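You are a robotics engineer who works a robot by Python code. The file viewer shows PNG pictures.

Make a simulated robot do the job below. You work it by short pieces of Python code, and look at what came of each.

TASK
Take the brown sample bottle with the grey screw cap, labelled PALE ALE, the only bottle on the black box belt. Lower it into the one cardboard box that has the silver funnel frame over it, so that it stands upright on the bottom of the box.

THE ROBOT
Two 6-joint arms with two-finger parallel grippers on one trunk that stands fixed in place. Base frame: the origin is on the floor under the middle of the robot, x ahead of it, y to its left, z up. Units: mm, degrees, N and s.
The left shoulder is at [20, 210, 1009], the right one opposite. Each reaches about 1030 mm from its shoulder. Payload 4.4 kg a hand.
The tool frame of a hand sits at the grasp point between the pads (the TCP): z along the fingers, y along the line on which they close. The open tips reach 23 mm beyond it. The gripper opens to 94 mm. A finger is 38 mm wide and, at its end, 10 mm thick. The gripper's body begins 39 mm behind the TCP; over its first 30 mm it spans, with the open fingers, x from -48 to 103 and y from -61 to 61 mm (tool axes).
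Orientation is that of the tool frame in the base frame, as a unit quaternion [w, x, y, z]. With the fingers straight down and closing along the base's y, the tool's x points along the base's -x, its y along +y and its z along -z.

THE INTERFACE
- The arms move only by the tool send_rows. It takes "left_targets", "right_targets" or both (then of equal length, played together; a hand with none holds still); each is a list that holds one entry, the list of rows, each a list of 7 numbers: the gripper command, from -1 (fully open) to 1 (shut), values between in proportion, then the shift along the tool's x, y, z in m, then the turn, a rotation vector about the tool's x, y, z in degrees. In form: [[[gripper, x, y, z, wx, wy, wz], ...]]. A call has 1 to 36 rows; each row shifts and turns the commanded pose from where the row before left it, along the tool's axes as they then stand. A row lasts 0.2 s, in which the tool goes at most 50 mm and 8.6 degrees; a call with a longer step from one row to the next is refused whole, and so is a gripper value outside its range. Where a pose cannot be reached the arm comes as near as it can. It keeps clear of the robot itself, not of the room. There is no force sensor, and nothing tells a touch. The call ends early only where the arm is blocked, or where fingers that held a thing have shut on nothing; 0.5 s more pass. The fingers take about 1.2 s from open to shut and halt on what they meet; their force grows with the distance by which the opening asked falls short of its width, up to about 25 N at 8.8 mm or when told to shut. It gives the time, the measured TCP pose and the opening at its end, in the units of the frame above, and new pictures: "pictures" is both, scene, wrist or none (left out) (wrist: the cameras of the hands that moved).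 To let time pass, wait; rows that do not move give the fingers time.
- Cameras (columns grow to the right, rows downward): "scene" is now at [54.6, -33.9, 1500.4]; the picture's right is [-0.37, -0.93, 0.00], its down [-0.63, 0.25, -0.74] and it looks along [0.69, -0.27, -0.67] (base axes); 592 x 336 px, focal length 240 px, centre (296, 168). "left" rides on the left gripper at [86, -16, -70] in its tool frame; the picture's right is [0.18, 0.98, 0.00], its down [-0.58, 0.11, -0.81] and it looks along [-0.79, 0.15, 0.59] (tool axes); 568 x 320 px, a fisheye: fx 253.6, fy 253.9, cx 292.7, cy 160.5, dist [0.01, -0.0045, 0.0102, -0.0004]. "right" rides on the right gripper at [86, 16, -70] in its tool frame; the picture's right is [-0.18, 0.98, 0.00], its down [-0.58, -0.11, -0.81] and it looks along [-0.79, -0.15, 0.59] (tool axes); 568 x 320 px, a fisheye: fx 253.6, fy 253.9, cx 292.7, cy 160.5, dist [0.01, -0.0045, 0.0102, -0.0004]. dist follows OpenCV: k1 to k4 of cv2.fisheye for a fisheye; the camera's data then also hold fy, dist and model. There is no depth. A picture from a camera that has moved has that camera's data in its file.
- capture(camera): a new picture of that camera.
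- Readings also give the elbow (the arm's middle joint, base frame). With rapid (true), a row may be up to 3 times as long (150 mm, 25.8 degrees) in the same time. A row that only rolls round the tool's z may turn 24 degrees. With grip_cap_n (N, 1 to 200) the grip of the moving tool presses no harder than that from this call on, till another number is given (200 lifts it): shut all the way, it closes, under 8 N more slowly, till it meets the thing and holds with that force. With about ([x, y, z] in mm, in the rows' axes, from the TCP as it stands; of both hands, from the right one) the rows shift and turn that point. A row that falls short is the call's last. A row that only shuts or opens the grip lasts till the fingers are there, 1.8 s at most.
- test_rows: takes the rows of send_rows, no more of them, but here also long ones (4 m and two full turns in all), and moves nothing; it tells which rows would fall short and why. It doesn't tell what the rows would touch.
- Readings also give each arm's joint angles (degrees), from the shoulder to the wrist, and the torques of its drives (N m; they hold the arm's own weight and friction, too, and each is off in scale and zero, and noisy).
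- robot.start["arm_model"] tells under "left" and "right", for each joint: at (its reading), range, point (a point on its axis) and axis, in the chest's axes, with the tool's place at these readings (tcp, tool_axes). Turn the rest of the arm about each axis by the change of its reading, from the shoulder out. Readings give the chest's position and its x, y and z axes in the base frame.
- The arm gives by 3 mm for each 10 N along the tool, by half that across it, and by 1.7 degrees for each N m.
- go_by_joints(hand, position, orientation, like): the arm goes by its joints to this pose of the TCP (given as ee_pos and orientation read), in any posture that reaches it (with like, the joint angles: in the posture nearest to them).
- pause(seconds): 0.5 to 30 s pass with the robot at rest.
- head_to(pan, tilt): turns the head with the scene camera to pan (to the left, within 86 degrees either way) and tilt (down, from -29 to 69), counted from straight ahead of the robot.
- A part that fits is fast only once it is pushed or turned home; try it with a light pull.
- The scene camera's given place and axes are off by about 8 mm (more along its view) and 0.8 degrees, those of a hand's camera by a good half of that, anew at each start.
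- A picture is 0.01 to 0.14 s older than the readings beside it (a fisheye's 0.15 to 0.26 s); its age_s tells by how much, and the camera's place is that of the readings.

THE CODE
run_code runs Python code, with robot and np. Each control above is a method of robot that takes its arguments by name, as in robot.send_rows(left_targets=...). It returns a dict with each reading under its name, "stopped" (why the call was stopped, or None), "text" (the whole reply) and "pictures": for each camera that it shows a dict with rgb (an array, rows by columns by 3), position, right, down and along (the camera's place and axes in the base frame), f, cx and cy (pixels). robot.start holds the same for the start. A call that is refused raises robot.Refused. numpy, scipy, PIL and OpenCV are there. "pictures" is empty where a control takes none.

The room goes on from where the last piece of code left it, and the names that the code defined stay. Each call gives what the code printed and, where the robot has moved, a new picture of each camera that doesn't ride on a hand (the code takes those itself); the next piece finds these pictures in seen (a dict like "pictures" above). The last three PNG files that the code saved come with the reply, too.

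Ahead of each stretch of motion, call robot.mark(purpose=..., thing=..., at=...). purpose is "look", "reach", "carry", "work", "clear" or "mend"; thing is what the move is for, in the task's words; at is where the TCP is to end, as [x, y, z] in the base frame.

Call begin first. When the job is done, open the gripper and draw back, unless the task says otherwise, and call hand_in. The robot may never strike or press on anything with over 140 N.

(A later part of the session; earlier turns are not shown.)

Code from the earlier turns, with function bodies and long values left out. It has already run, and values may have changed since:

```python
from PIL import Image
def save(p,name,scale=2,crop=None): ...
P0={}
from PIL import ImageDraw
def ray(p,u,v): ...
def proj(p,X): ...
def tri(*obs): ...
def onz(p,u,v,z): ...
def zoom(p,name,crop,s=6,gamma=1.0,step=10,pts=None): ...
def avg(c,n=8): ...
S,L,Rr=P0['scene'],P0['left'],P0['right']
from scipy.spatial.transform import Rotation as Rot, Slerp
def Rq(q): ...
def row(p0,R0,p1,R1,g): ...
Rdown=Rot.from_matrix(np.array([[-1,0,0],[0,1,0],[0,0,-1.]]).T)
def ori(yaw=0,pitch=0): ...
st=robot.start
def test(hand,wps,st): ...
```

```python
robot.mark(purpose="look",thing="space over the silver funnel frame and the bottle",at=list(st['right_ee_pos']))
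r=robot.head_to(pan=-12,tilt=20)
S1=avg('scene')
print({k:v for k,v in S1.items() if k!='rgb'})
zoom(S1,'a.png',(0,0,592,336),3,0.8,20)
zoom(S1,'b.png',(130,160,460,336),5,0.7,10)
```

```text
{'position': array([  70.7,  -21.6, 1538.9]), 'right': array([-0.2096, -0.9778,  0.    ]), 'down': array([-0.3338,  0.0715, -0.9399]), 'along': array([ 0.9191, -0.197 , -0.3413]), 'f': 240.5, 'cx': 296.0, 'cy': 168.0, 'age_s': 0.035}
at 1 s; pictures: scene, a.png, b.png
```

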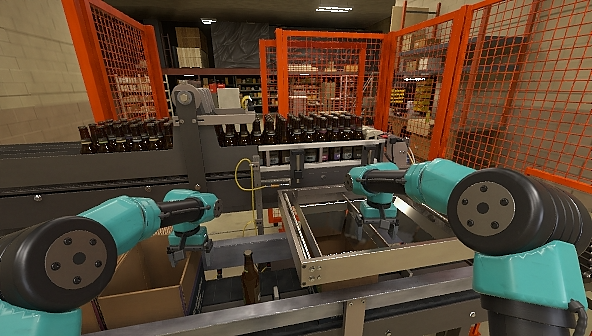

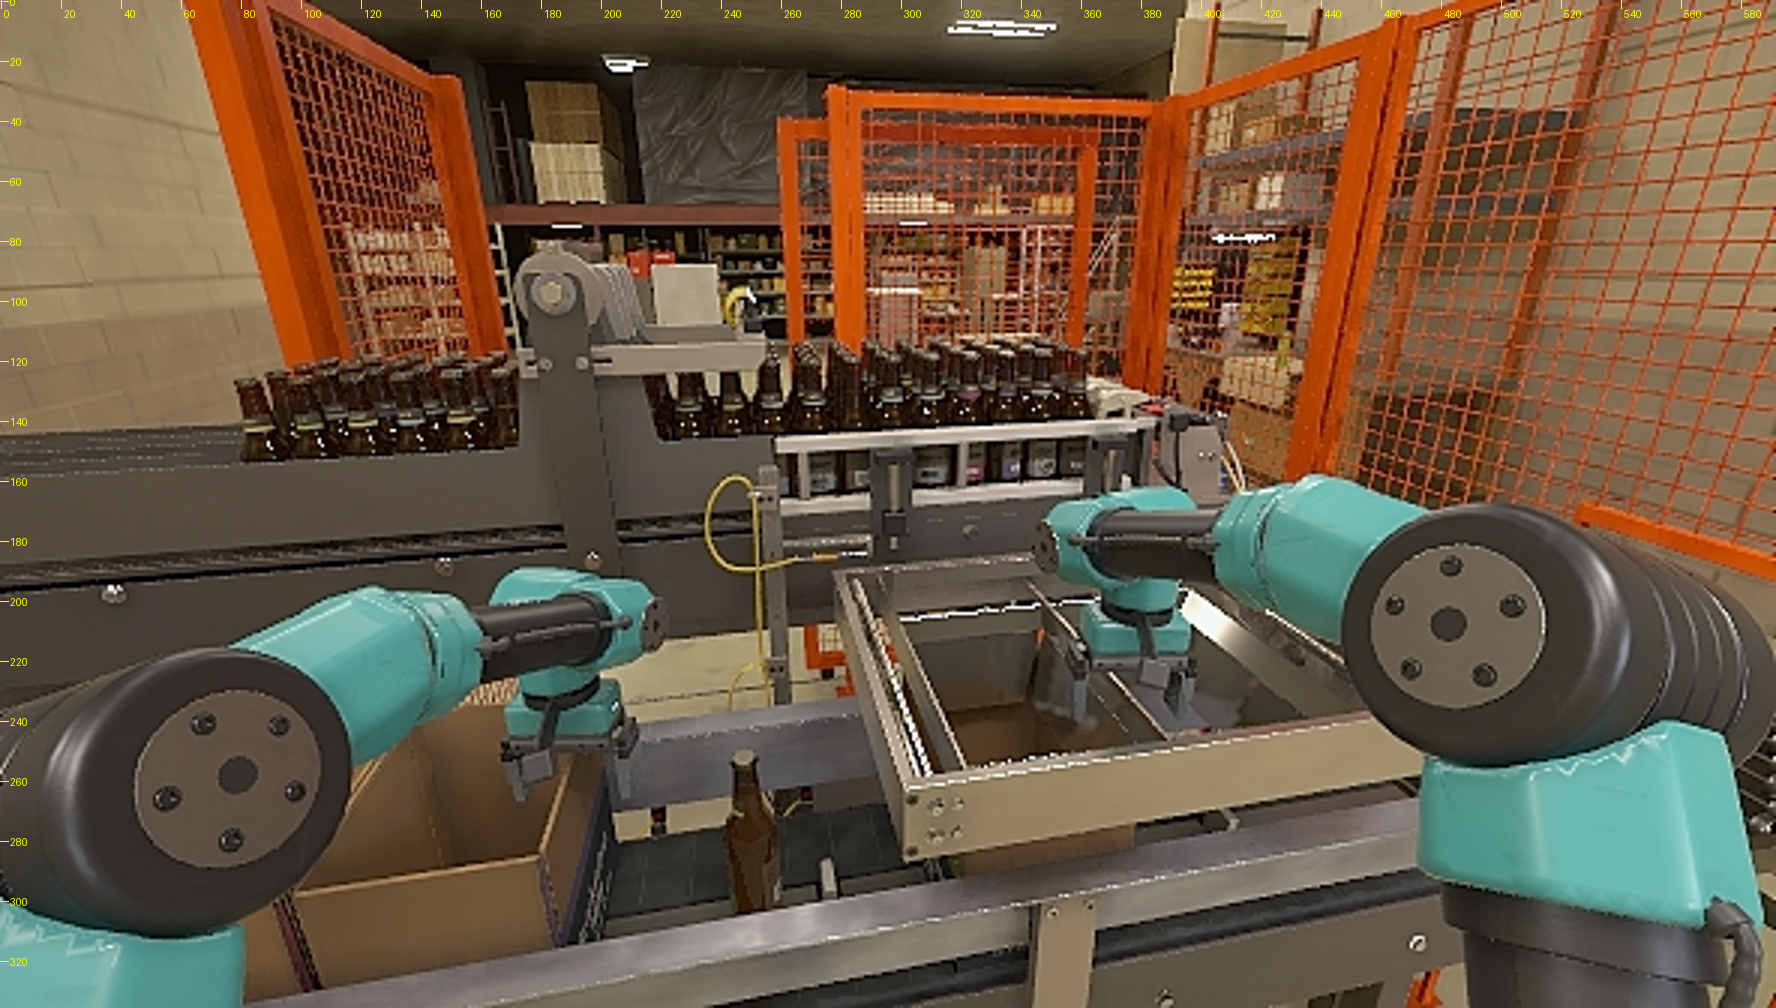

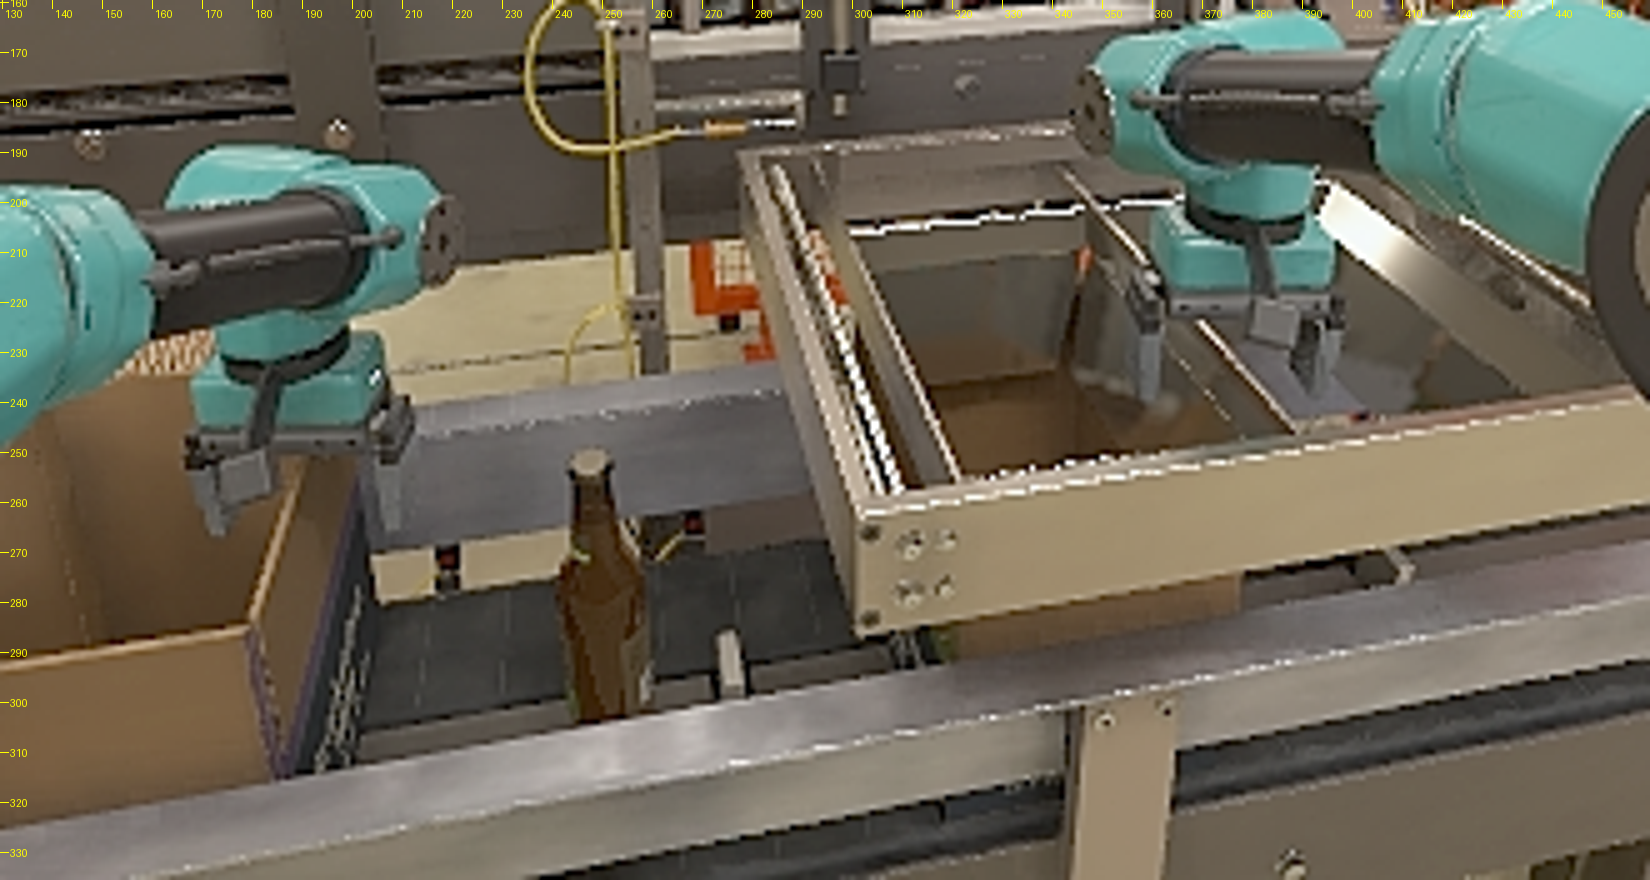

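```python
cur=r
from scipy.interpolate import PchipInterpolator, CubicSpline
def path(hand,wps,g,vmax=35,n=None,wmax=5):
    p0=np.array(cur[hand+'_ee_pos'],float);R0=Rq(cur[hand+'_orientation'])
    Ps=np.array([p0]+[np.array(w[0],float) for w in wps]);Rs=Rot.concatenate([R0]+[w[1] for w in wps])
    seg=np.maximum(np.linalg.norm(np.diff(Ps,axis=0),axis=1),np.degrees((Rs[:-1].inv()*Rs[1:]).magnitude())*vmax/wmax)
    s=np.r_[0,np.cumsum(np.maximum(seg,1e-3))]
    f=PchipInterpolator(s,Ps);sl=Slerp(s,Rs)
    if n is None: n=max(2,int(np.ceil(s[-1]/vmax))+2)
    w=np.minimum(np.minimum(np.arange(1,n+1),np.arange(n,0,-1))/3,1);t=np.minimum(np.cumsum(w)/w.sum()*s[-1],s[-1])
    rows=[];p,R=p0,R0;pts=[]
    for i,ti in enumerate(t):
        q,Q=f(ti),sl(ti);rows.append([float(x) for x in row(p,R,q,Q,g)]);p,R=q,Q;pts.append(q.round())
    return rows,pts
def show(r):
    print('t',r['t'],'stopped',r['stopped'])
    for h in ('left','right'):
        print(h,r[h+'_ee_pos'],r[h+'_orientation'],r[h+'_finger_gap'],r[h+'_joint angles'],r[h+'_joint torques'])
def test2(wr,wl):
    d={}
    for hand,wps in (('right',wr),('left',wl)):
        p=np.array(cur[hand+'_ee_pos']);R=Rq(cur[hand+'_orientation']);rows=[]
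        wps=wps+[wps[-1]]*(len(wr)-len(wps))
        for q,Q in wps:
            rows.append(row(p,R,q,Q,-1));p=np.array(q,float);R=Q
        d[hand+'_targets']=[rows]
    print(robot.test_rows(**d)['text'])
RL=Rq(cur['left_orientation'])
for yaw in (0,10):
  for ly in (240,280,320):
    o=ori(yaw)
    print(yaw,ly,end=' ')
    test2([((690,-300,1200),o),((720,0,1180),o),((732,0,995),o),((732,0,1100),o),((680,-10,1300),o),((630,-60,1390),o),((630,-300,1390),o),((720,-300,1250),o),((740,-300,1005),o)],[((700,ly,1110),RL)])
print((Rq(cur['right_orientation'])*Rdown.inv()).as_euler('xyz',degrees=True))
```

```text
0 240 every row is in reach
0 280 every row is in reach
0 320 every row is in reach
10 240 every row is in reach
10 280 every row is in reach
10 320 every row is in reach
[ -0.12452409   0.10367442 -10.44083594]
at 1 s; pictures: scene
```

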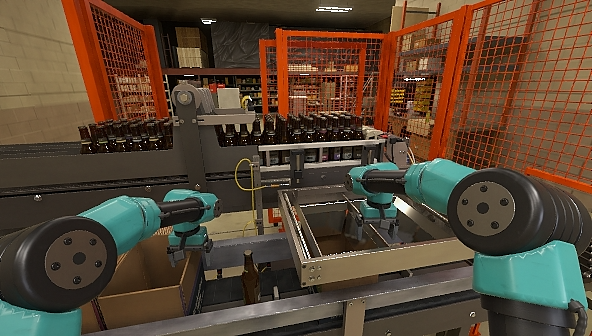

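```python
robot.mark(purpose="reach",thing="brown PALE ALE sample bottle",at=[732,0,1000])
rr,pr=path('right',[((644,-390,1165),ori(-7)),((665,-305,1205),ori(0))],-1,n=7)
rl,pl=path('left',[((718,178,1085),RL),((705,280,1110),RL)],-1,n=7)
print(pr,pl)
cur=robot.send_rows(left_targets=[rl],right_targets=[rr]);show(cur)
R1=avg('right');L1=avg('left');S2=avg('scene')
zoom(R1,'a.png',(0,0,568,320),3,0.6,20)
zoom(L1,'b.png',(0,0,568,320),3,0.7,20)
```

```text
[array([ 641., -393., 1124.]), array([ 642., -392., 1146.]), array([ 645., -389., 1169.]), array([ 649., -373., 1186.]), array([ 656., -344., 1199.]), array([ 662., -319., 1204.]), array([ 665., -305., 1205.])] [array([ 720.,  169., 1059.]), array([ 719.,  174., 1079.]), array([ 716.,  187., 1092.]), array([ 713.,  209., 1102.]), array([ 709.,  241., 1108.]), array([ 707.,  266., 1110.]), array([ 705.,  280., 1110.])]
t 3.1 stopped None
left [705.5, 280.3, 1110.5] [0.0, 0.093, 0.996, -0.001] 94.0 [-8.0, 36.7, 0.0, 73.2, -20.6, 74.1, 3.8] [-14.16, -22.38, 0.5, -8.38, -0.52, -0.23, 0.43]
right [665.1, -305.1, 1206.3] [0.001, 0.0, 1.0, -0.001] 93.7 [-9.4, 29.7, 0.0, 70.7, -20.0, 83.4, 12.4] [-8.23, -30.43, 2.04, -9.36, -1.17, -0.12, -0.05]
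at 3 s; pictures: scene, a.png, b.png
```

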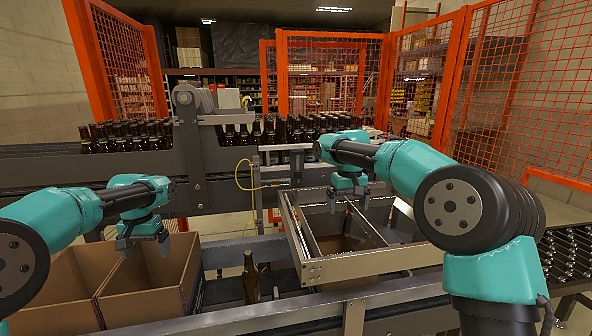

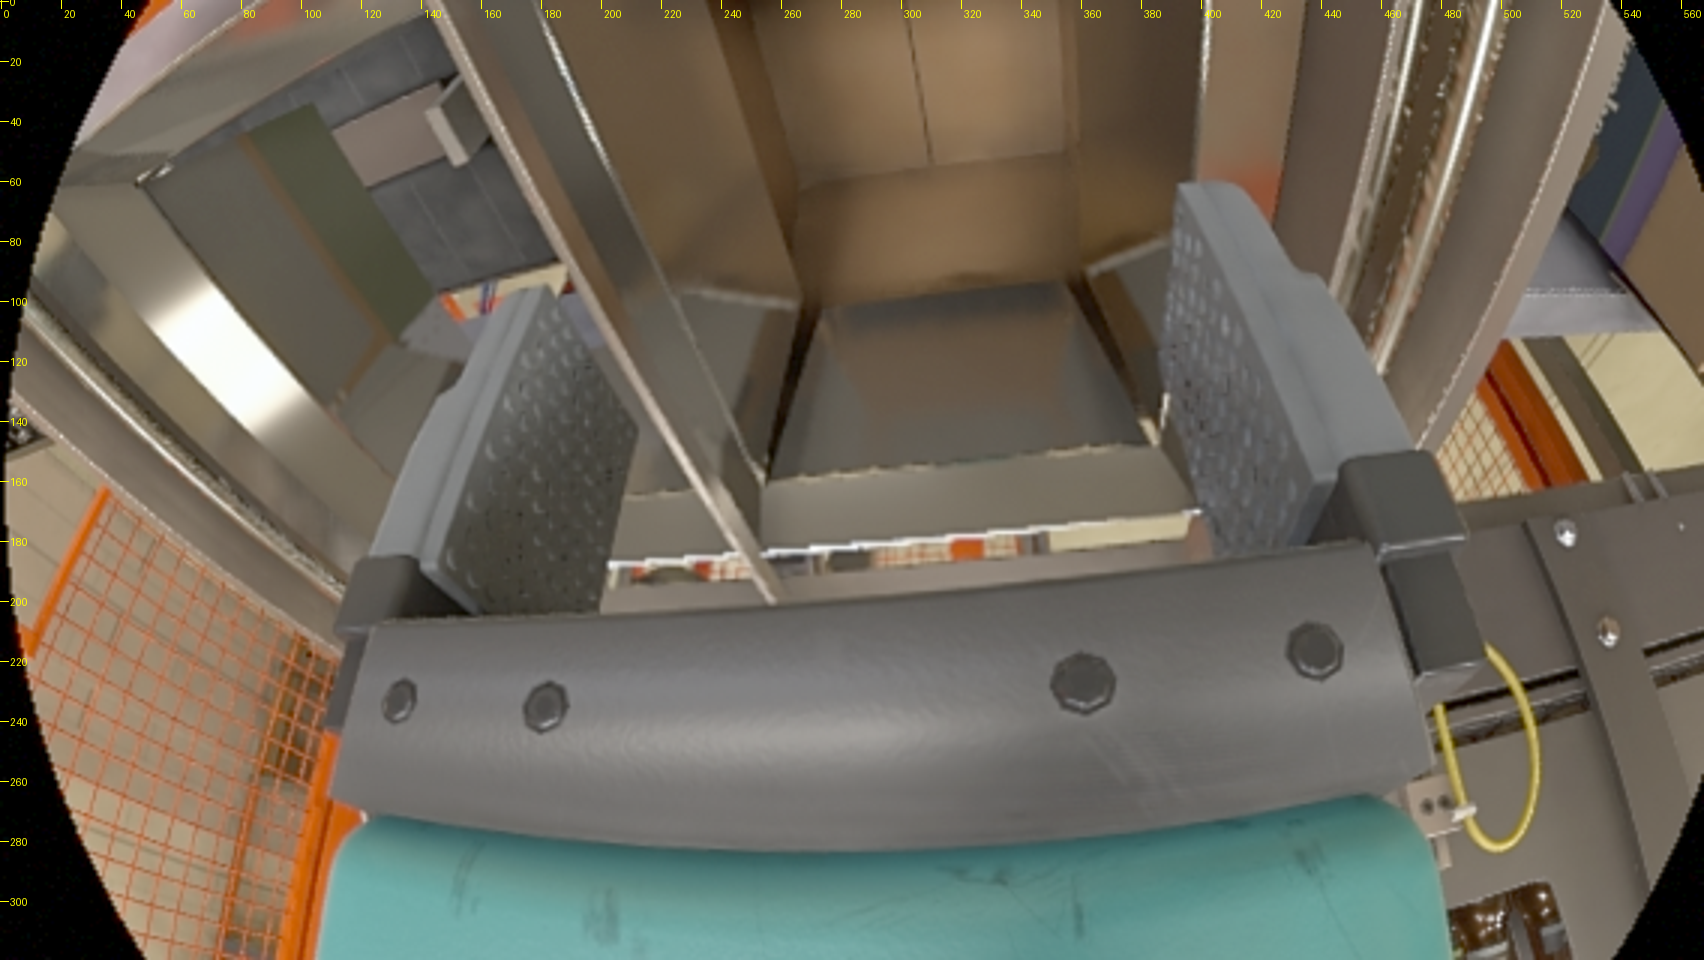

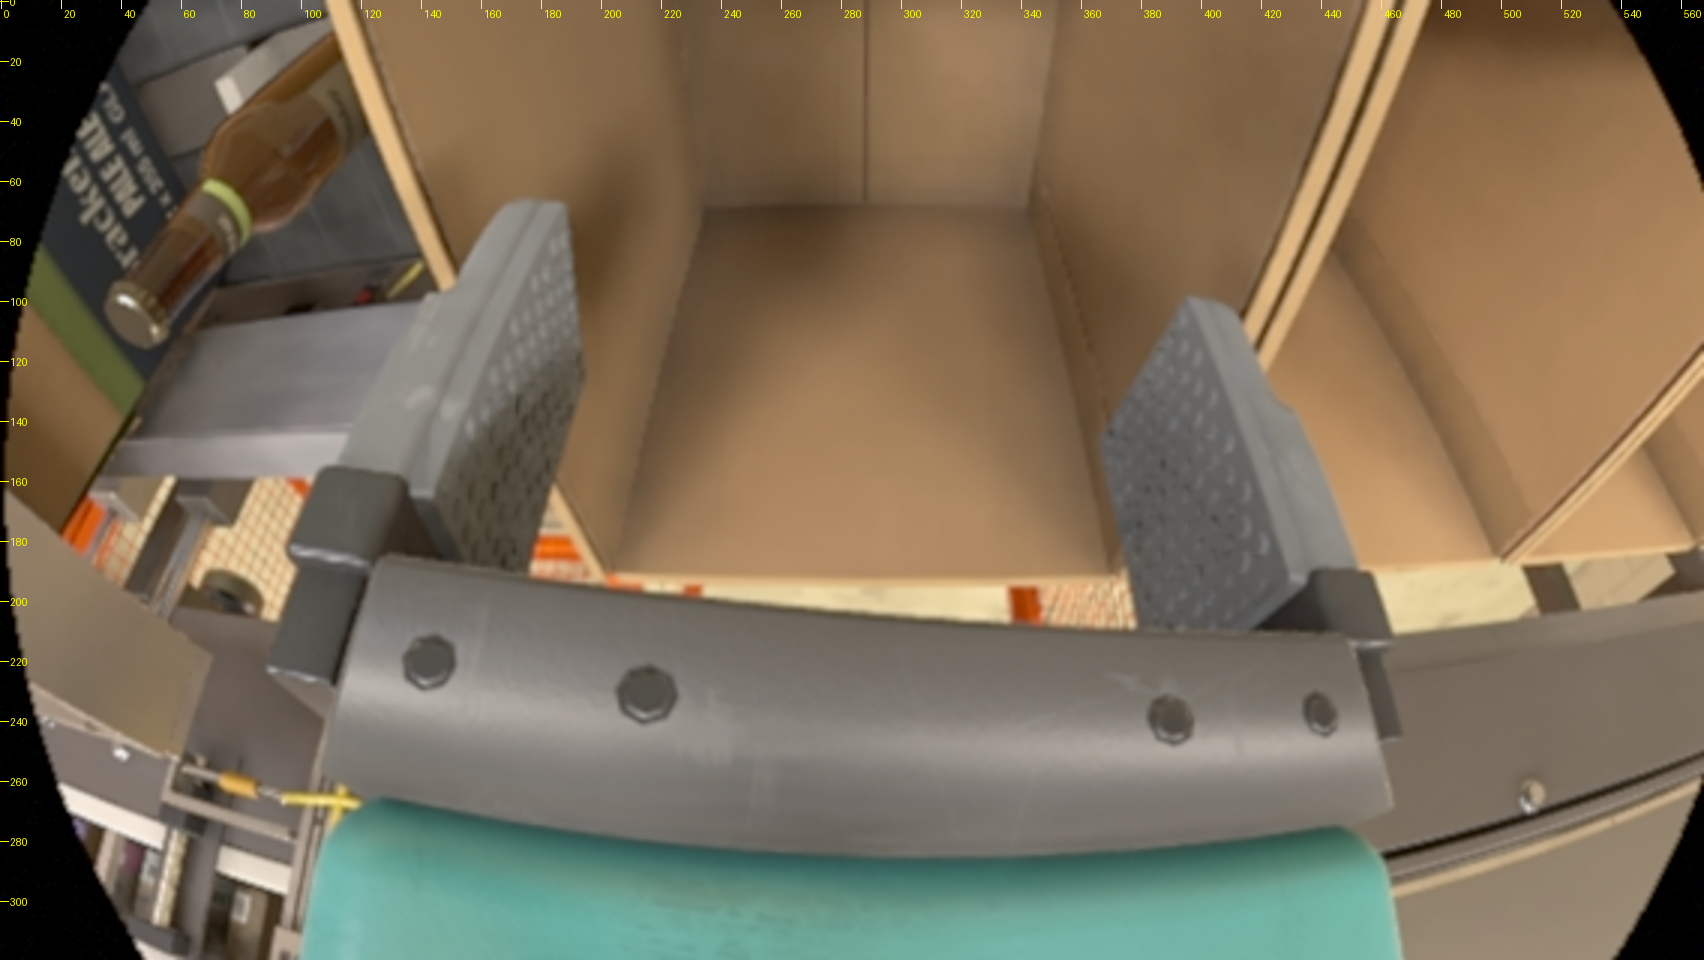

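```python
print('seam end',tri((Rr,380,75),(R1,309.7,54.5)))
print('plate corner',tri((Rr,361.5,146.5),(R1,273.5,102.5)))
print('left box seam end',tri((L,360,83),(L1,288,67.3)))
print('left box corner',tri((L,414.5,88),(L1,342,68.5)))
print('cap',tri((L,66,135.5),(L1,44,106.7)))
print('frame far left top',tri((L,88,301),(L1,59,251)))
print('frame far left bot',tri((L,95,258),(L1,70,218)))
print('bolt',tri((L,547.5,277.5),(L1,510,264.5)))
print('yellow',tri((Rr,516.5,254.5),(L1,78.5,261)))
print('lug2',tri((Rr,196,93),(R1,152,55)))
zoom(R1,'a.png',(220,0,440,200),6,0.6,10)
zoom(L1,'b.png',(0,0,160,300),5,0.7,10)
zoom(S2,'c.png',(230,130,460,320),6,0.7,10)
```

```text
seam end (array([ 849.3, -304.1,  810. ]), [0.0, 0.0])
plate corner (array([ 830.5, -366.5,  972.9]), [0.3, 0.3])
left box seam end (array([857.5, 271.2, 806.5]), [0.8, 0.8])
left box corner (array([858.6, 364.8, 806.2]), [1.5, 1.5])
cap (array([ 728.5,    9.8, 1026.2]), [0.5, 0.5])
frame far left top (array([ 938.7, -113.4, 1133.7]), [1.5, 1.5])
frame far left bot (array([ 950.4, -128.4, 1066.9]), [0.7, 0.7])
bolt (array([1093.1,  788.5, 1131.3]), [0.4, 0.4])
yellow (array([1005.5, -128.4, 1134.3]), [0.7, 0.7])
lug2 (array([ 755.1, -627.2,  825.3]), [0.4, 0.4])
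at 3 s; pictures: a.png, b.png, c.png
```

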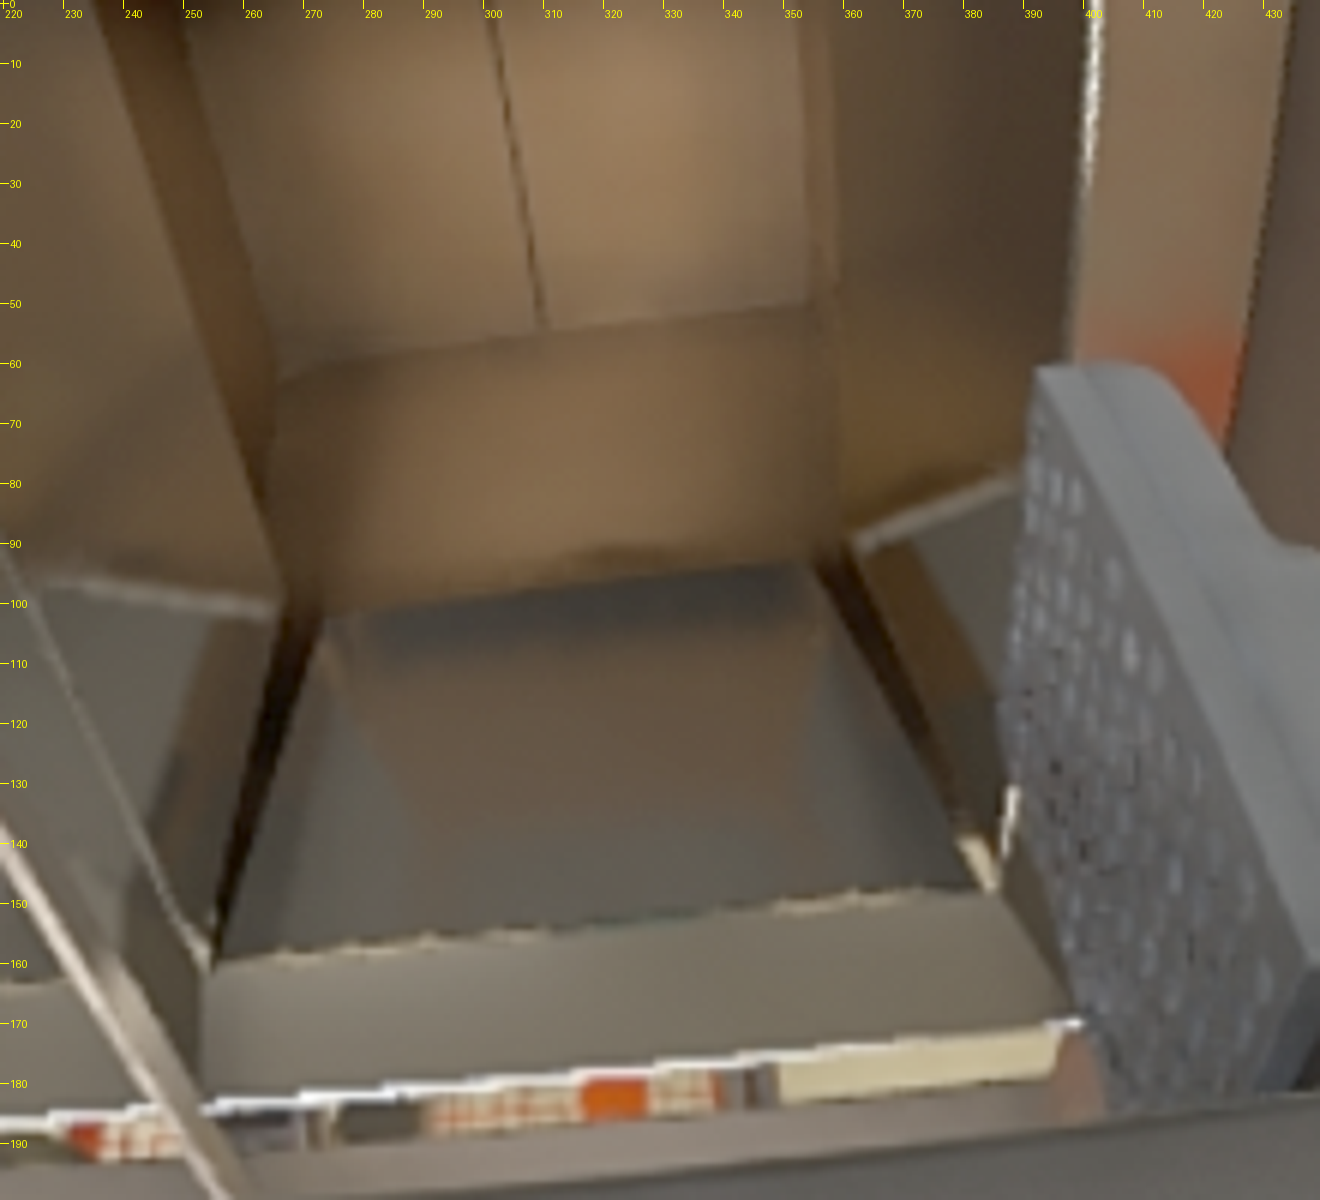

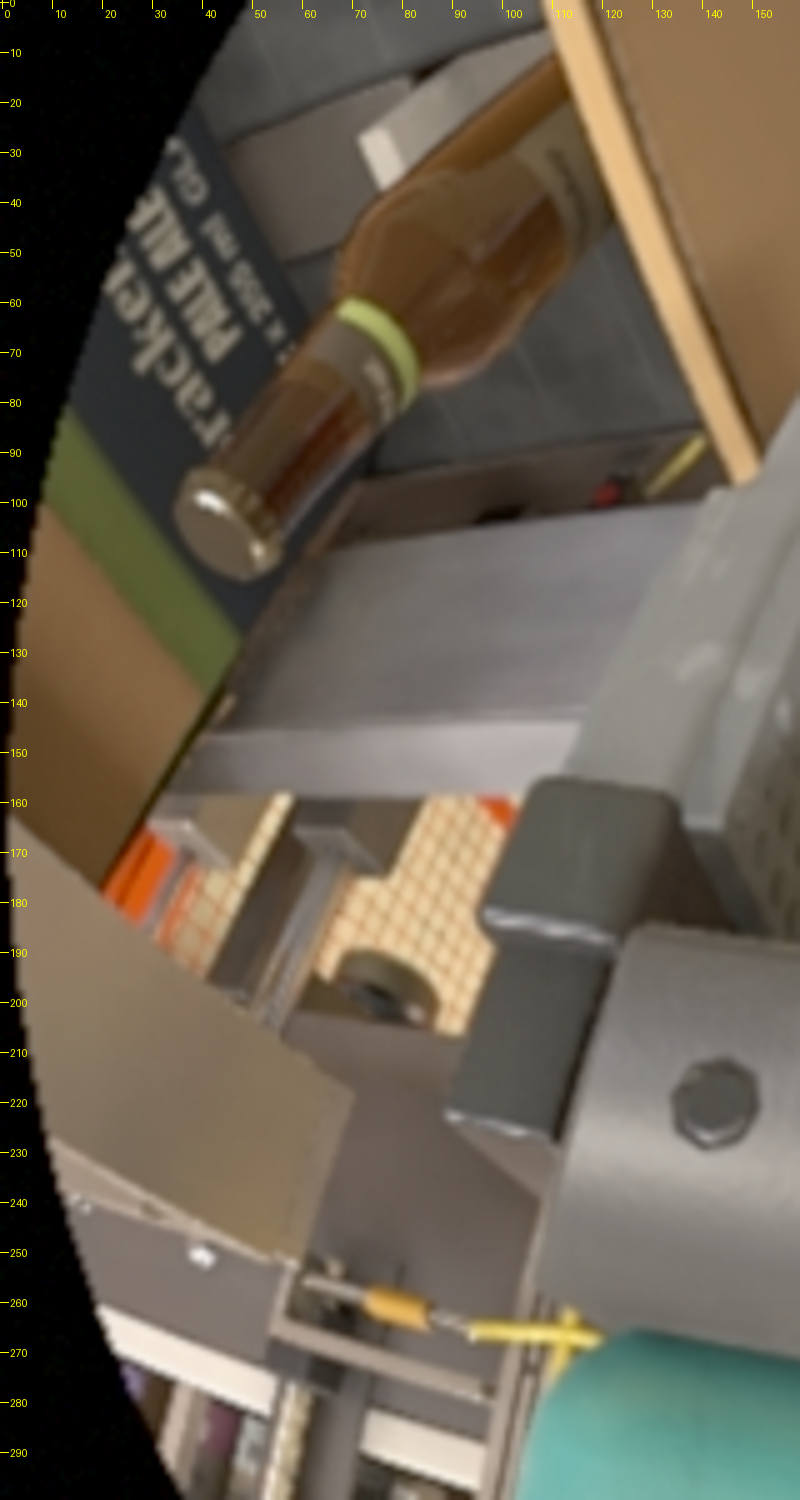

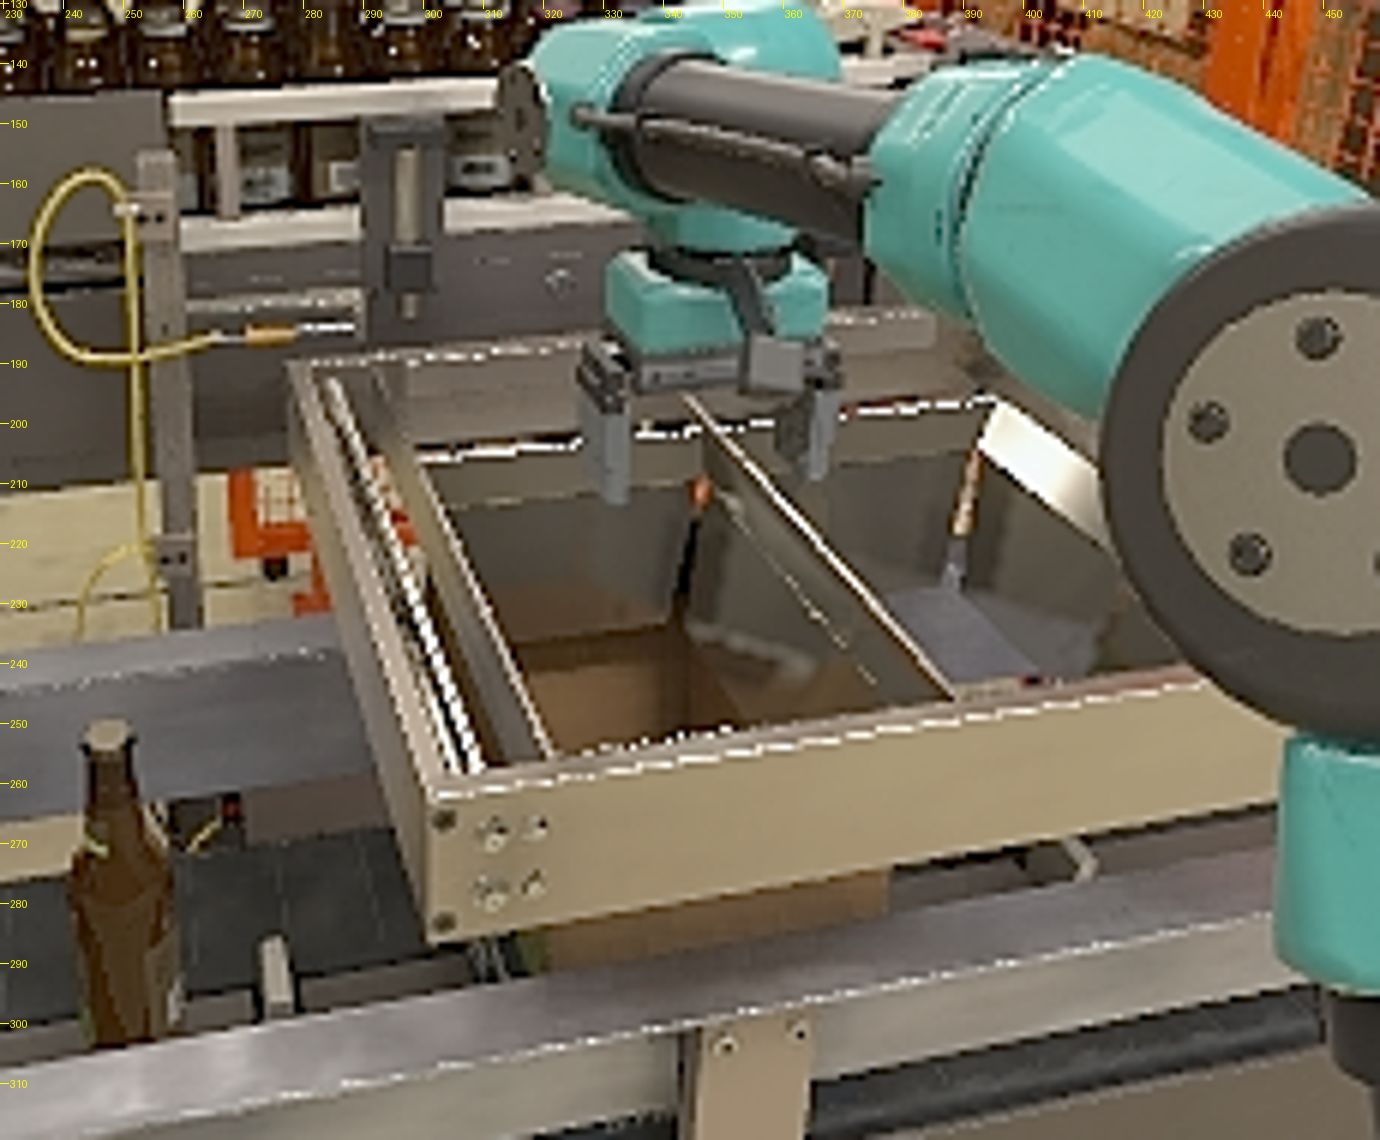

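```python
rr,pr=path('right',[((700,-90,1205),ori(0)),((720,0,1160),ori(0))],-1)
print(pr)
cur=robot.send_rows(right_targets=[rr]);show(cur)
R2=avg('right');S3=avg('scene')
zoom(R2,'a.png',(0,0,568,320),3,0.7,20)
zoom(R2,'b.png',(200,0,400,160),7,0.7,10)
```

```text
[array([ 667., -294., 1206.]), array([ 670., -271., 1206.]), array([ 674., -239., 1206.]), array([ 679., -206., 1206.]), array([ 685., -175., 1206.]), array([ 690., -144., 1206.]), array([ 695., -114., 1205.]), array([ 701.,  -84., 1205.]), array([ 707.,  -55., 1196.]), array([ 713.,  -27., 1179.]), array([ 718.,   -9., 1166.]), array([ 720.,   -0., 1160.])]
t 6.0 stopped None
left [705.6, 280.2, 1110.5] [0.0, 0.092, 0.996, 0.0] 94.0 [-8.0, 36.7, 0.0, 73.2, -20.7, 74.1, 3.9] [-13.85, -23.25, 1.73, -8.7, -0.61, -0.01, 0.32]
right [718.1, 1.5, 1159.9] [0.002, 0.0, 1.0, 0.003] 93.7 [-29.0, 50.4, 0.0, 53.7, -17.3, 85.8, 31.8] [-9.91, -36.99, 1.95, -9.74, -1.15, -0.08, -0.04]
at 6 s; pictures: scene, a.png, b.png
```

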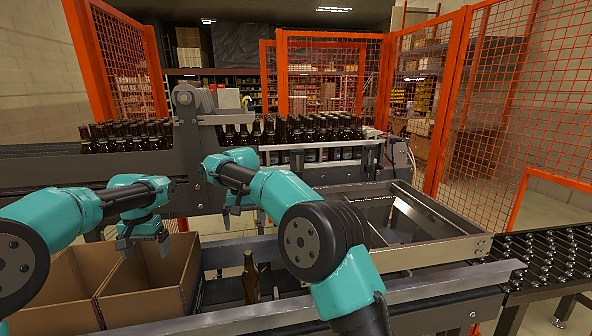

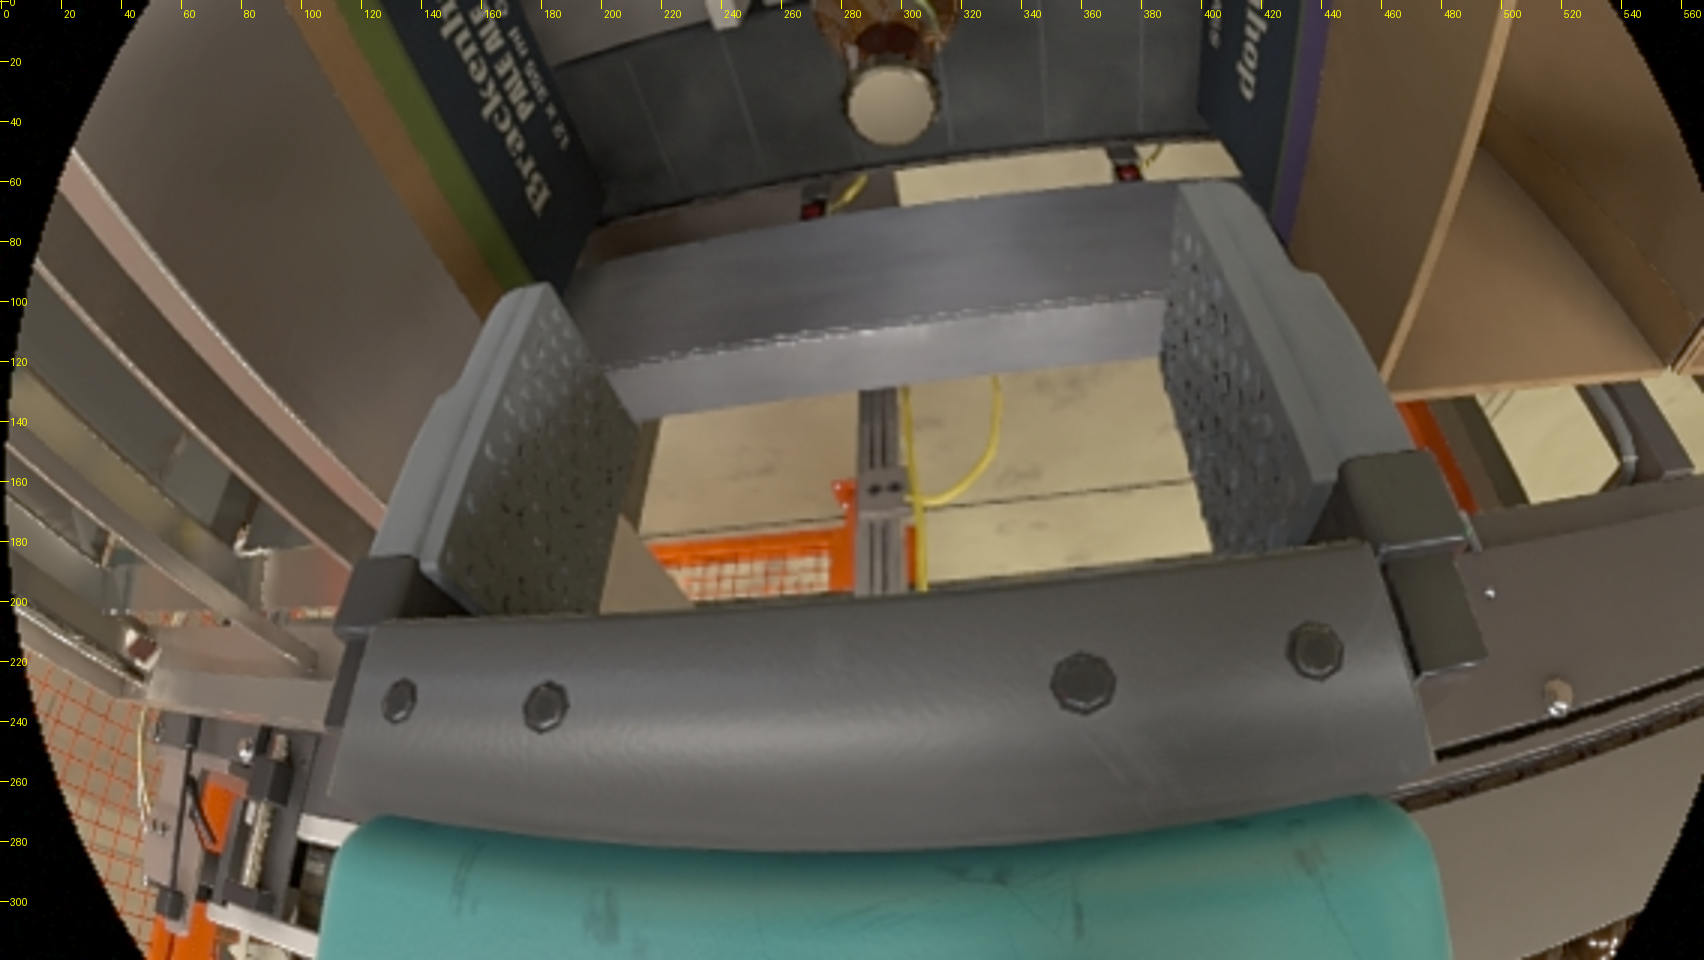

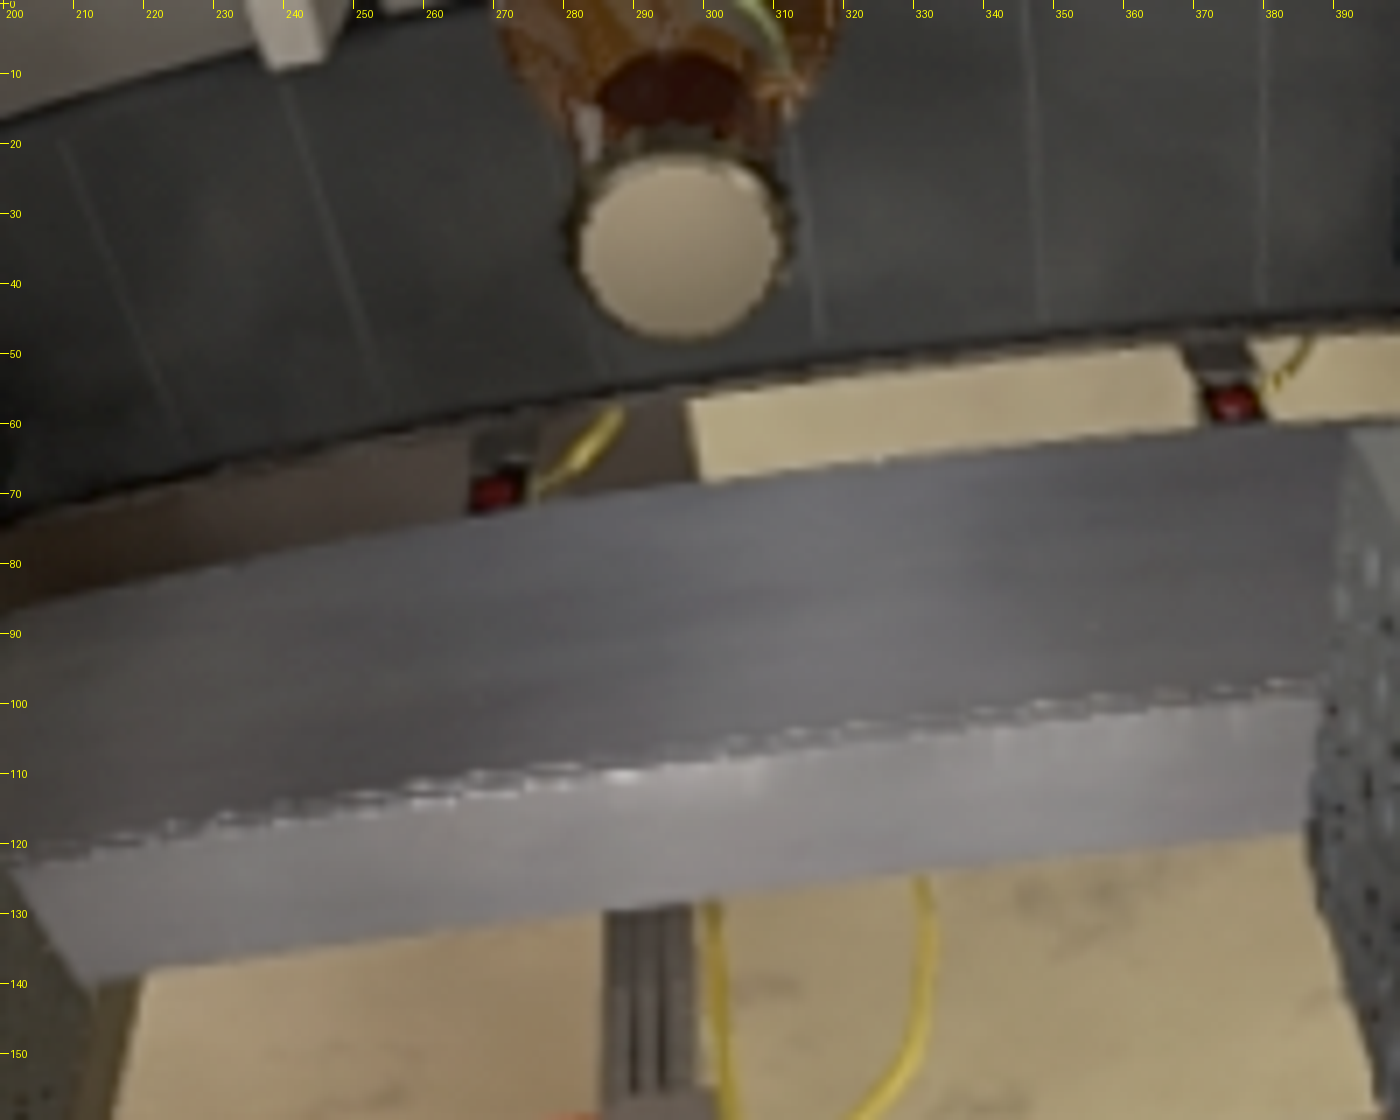

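```python
print('cap',tri((L,66,135.5),(L1,44,106.7),(R2,296.5,34.8)), onz(R2,296.5,34.8,1028))
print('sensor',tri((L,265,106.5),(R2,375.3,57)))
c=onz(R2,296.5,34.8,1028)
rr,pr=path('right',[((c[0],c[1],1070),ori(0))],-0.35)
cur=robot.send_rows(right_targets=[rr]);show(cur)
R3=avg('right');L3=avg('left');S4=avg('scene')
zoom(R3,'a.png',(140,0,440,220),5,0.7,10)
zoom(L3,'b.png',(0,0,200,320),4,0.7,10)
```

```text
cap (array([ 731.4,    3. , 1022.3]), [1.1, 0.6, 0.9]) [ 727.8    3.1 1028. ]
sensor (array([888.8, 126.3, 826.4]), [2.1, 2.1])
t 7.4 stopped None
left [705.6, 280.2, 1110.6] [0.0, 0.092, 0.996, 0.0] 94.0 [-8.0, 36.7, 0.0, 73.2, -20.6, 74.1, 3.9] [-14.36, -23.28, 0.4, -9.32, -0.62, 0.15, 0.31]
right [727.3, 2.3, 1070.4] [0.0, 0.001, 1.0, -0.002] 63.1 [-26.8, 52.6, 0.0, 62.6, -18.6, 75.1, 33.3] [-10.23, -37.14, 1.97, -9.87, -1.23, -0.15, -0.02]
at 7 s; pictures: scene, a.png, b.png
```

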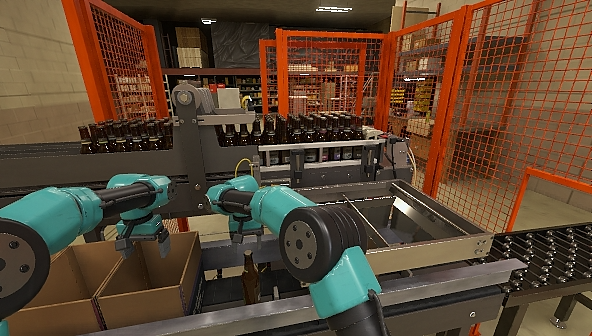

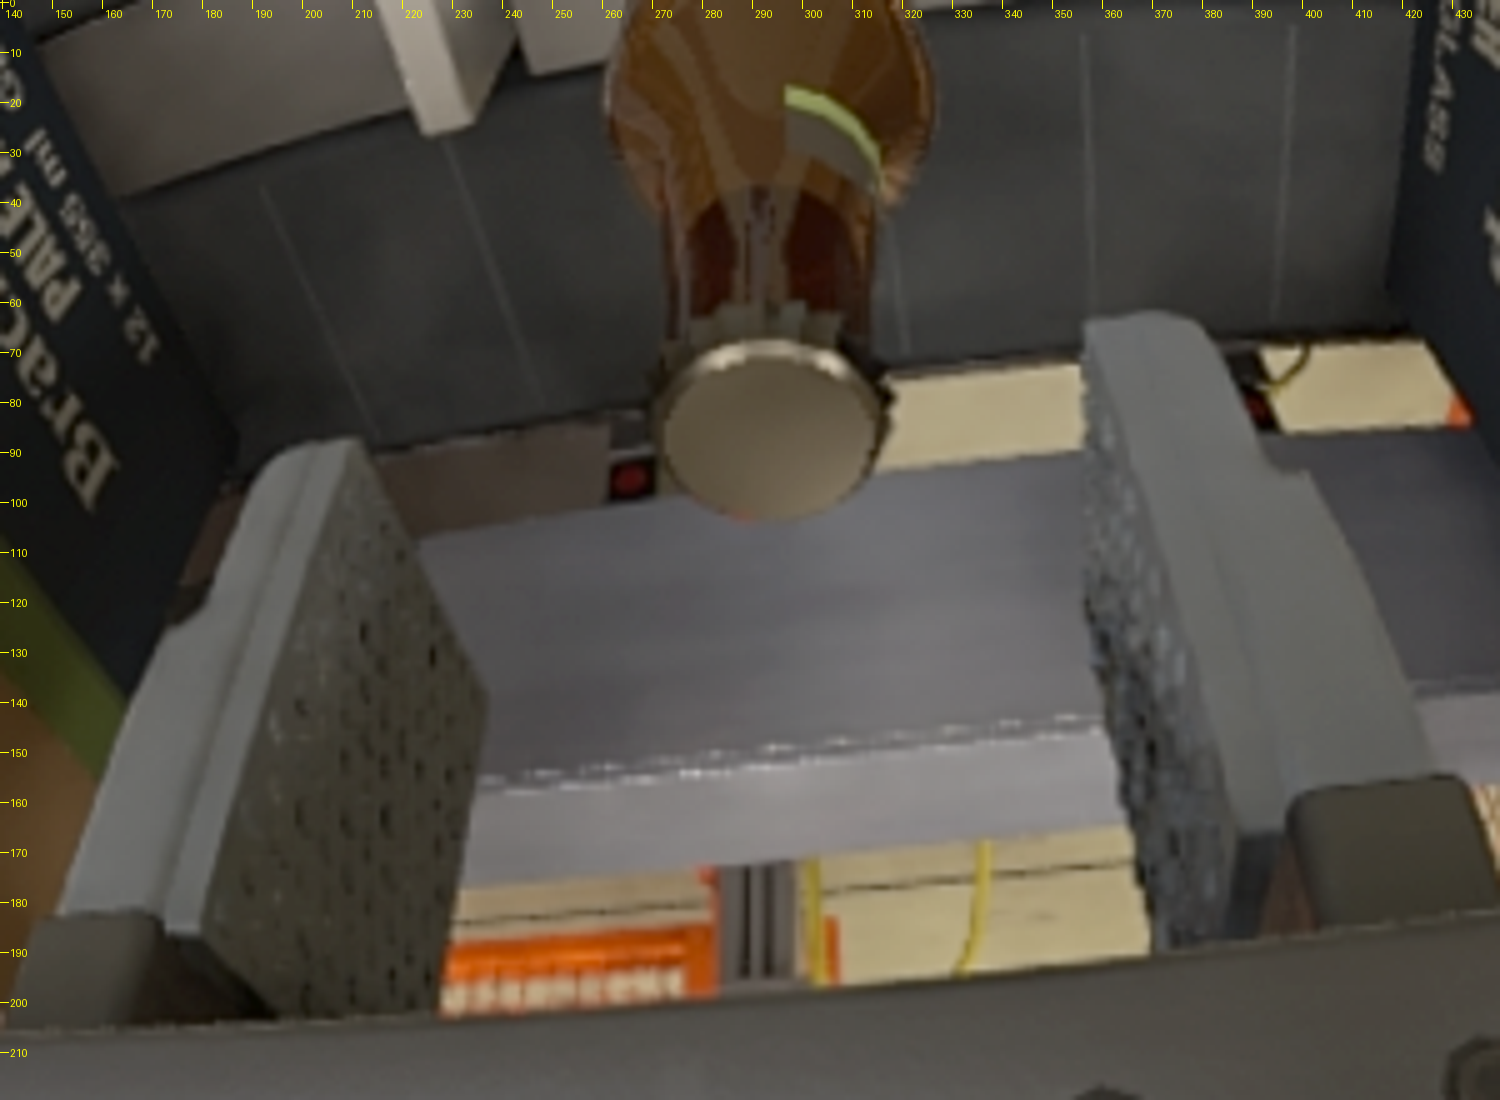

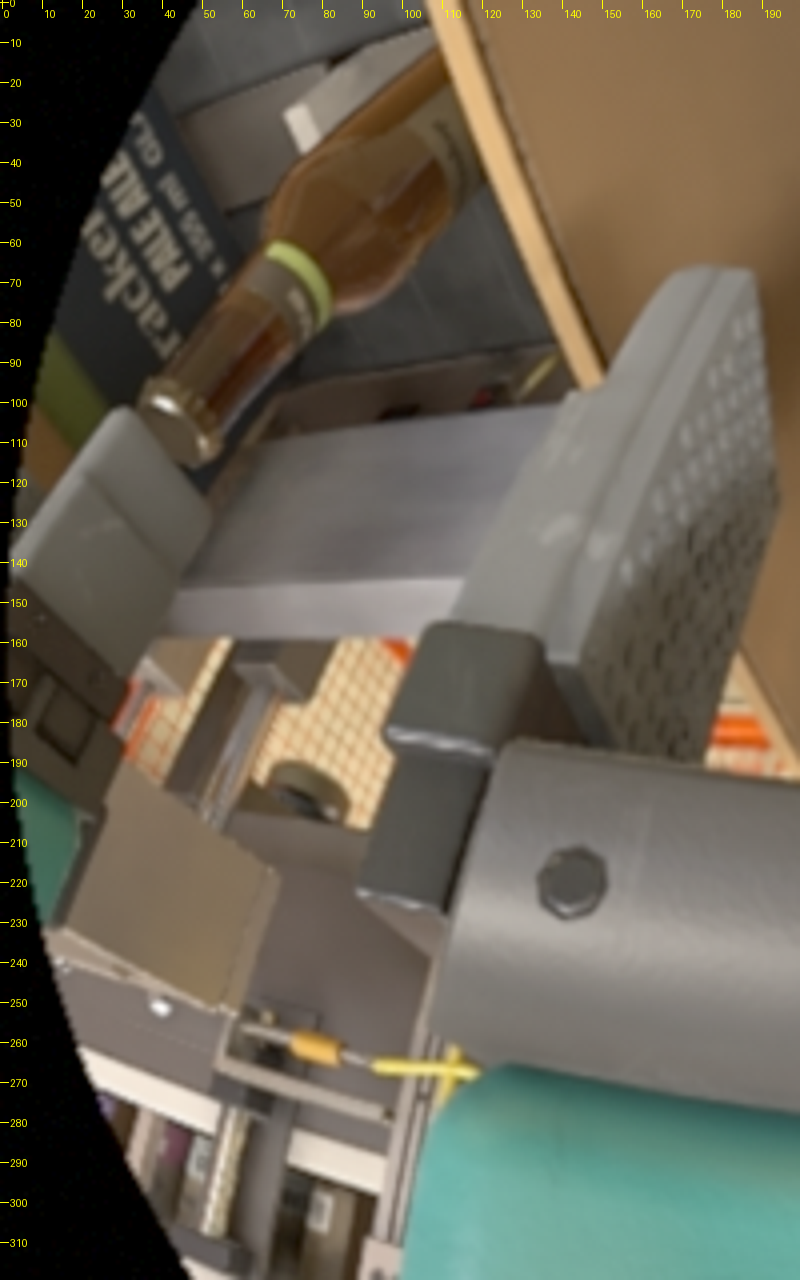

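```python
from scipy.optimize import least_squares
print('cap',tri((R2,296.5,34.8),(R3,293.3,86.3)),tri((L,66,135.5),(L1,44,106.7),(R2,296.5,34.8),(R3,293.3,86.3)))
p=np.array(cur['right_ee_pos']);Q=Rq(cur['right_orientation'])
T=dict(R3);T['position']=Q.inv().apply(R3['position']-p)
for k in('right','down','along'):T[k]=Q.inv().apply(R3[k])
print(T['position'])
def adj(P,x):
    M=np.array([P['right'],P['down'],P['along']]).T;N=M@Rot.from_rotvec(x[3:6],degrees=True).as_matrix()
    q=dict(P);q['position']=P['position']+M@x[:3];q['right'],q['down'],q['along']=N.T;return q
fo=[(1,-31.55,210,87.5),(-1,-31.55,237,138),(1,31.55,356.5,64),(-1,31.55,357,120),(1,-46.85,182,94),(-1,-46.85,212,143),(1,46.85,392.5,61),(-1,46.85,386.5,119)]
def res(x):
    A=adj(T,x);r=[]
    for s,y,u,v in fo:r+=list(proj(A,[s*x[6],y,x[7]])-[u,v])
    return r+list(x[:3]/3)+list(x[3:6]/.35)+[(x[6]-18)/2,(x[7]-23)/1]
o=least_squares(res,[0,0,0,0,0,0,18,23.]);xr=o.x;print(xr.round(2),np.round(o.fun,1),adj(T,xr)['position'])
print('cap',tri((adj(R2,xr),296.5,34.8),(adj(R3,xr),293.3,86.3)))
print('seam',tri((adj(Rr,xr),380,75),(adj(R1,xr),309.7,54.5)))
for z in (1020,1025,1030):
    a,b=onz(adj(R3,xr),271.5,88,z),onz(adj(R3,xr),315.3,84,z);print(z,onz(adj(R3,xr),293.3,86.3,z),np.linalg.norm(a-b))
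# finger as seen from left cam
for x in(-19,19):print(proj(L3,p+Q.apply([x,31.5+8,23])))
```

```text
cap (array([ 732.8,    2.1, 1017.2]), [0.4, 0.4]) (array([ 731.2,    2.6, 1021.7]), [1.5, 0.9, 0.4, 1.6])
[ 84.93255444  16.05443723 -68.96510887]
[ 1.43  2.87  9.44 -0.17  0.07  0.24 17.34 22.64] [ 0.9  0.1 -0.  -0.2 -0.2 -0.4  0.1  2.   0.2  0.6 -0.4 -1.3 -0.4 -0.4
 -0.1 -0.1  0.5  1.   3.1 -0.5  0.2  0.7 -0.3 -0.4] [ 75.53037786  15.75513776 -65.68201481]
cap (array([ 743.3,    2.1, 1013.3]), [0.6, 0.6])
seam (array([ 864.9, -304. ,  801.1]), [0.8, 0.8])
1020 [ 738.2    2.5 1020. ] 24.86523677747711
1025 [ 734.4    3.2 1025. ] 23.86797016924564
1030 [ 730.7    3.8 1030. ] 22.756317804073664
[ 59.40649499 129.86608544]
[ 38.82103235 103.13367515]
at 7 s; pictures: none, as the robot has not moved
```

```python
zoom(L3,'a.png',(0,80,110,280),7,0.7,10)
zoom(S4,'b.png',(100,200,290,310),9,0.7,10)
zoom(L3,'c.png',(110,50,470,260),5,0.8,10)
```

```text
at 7 s; pictures: a.png, b.png, c.png
```

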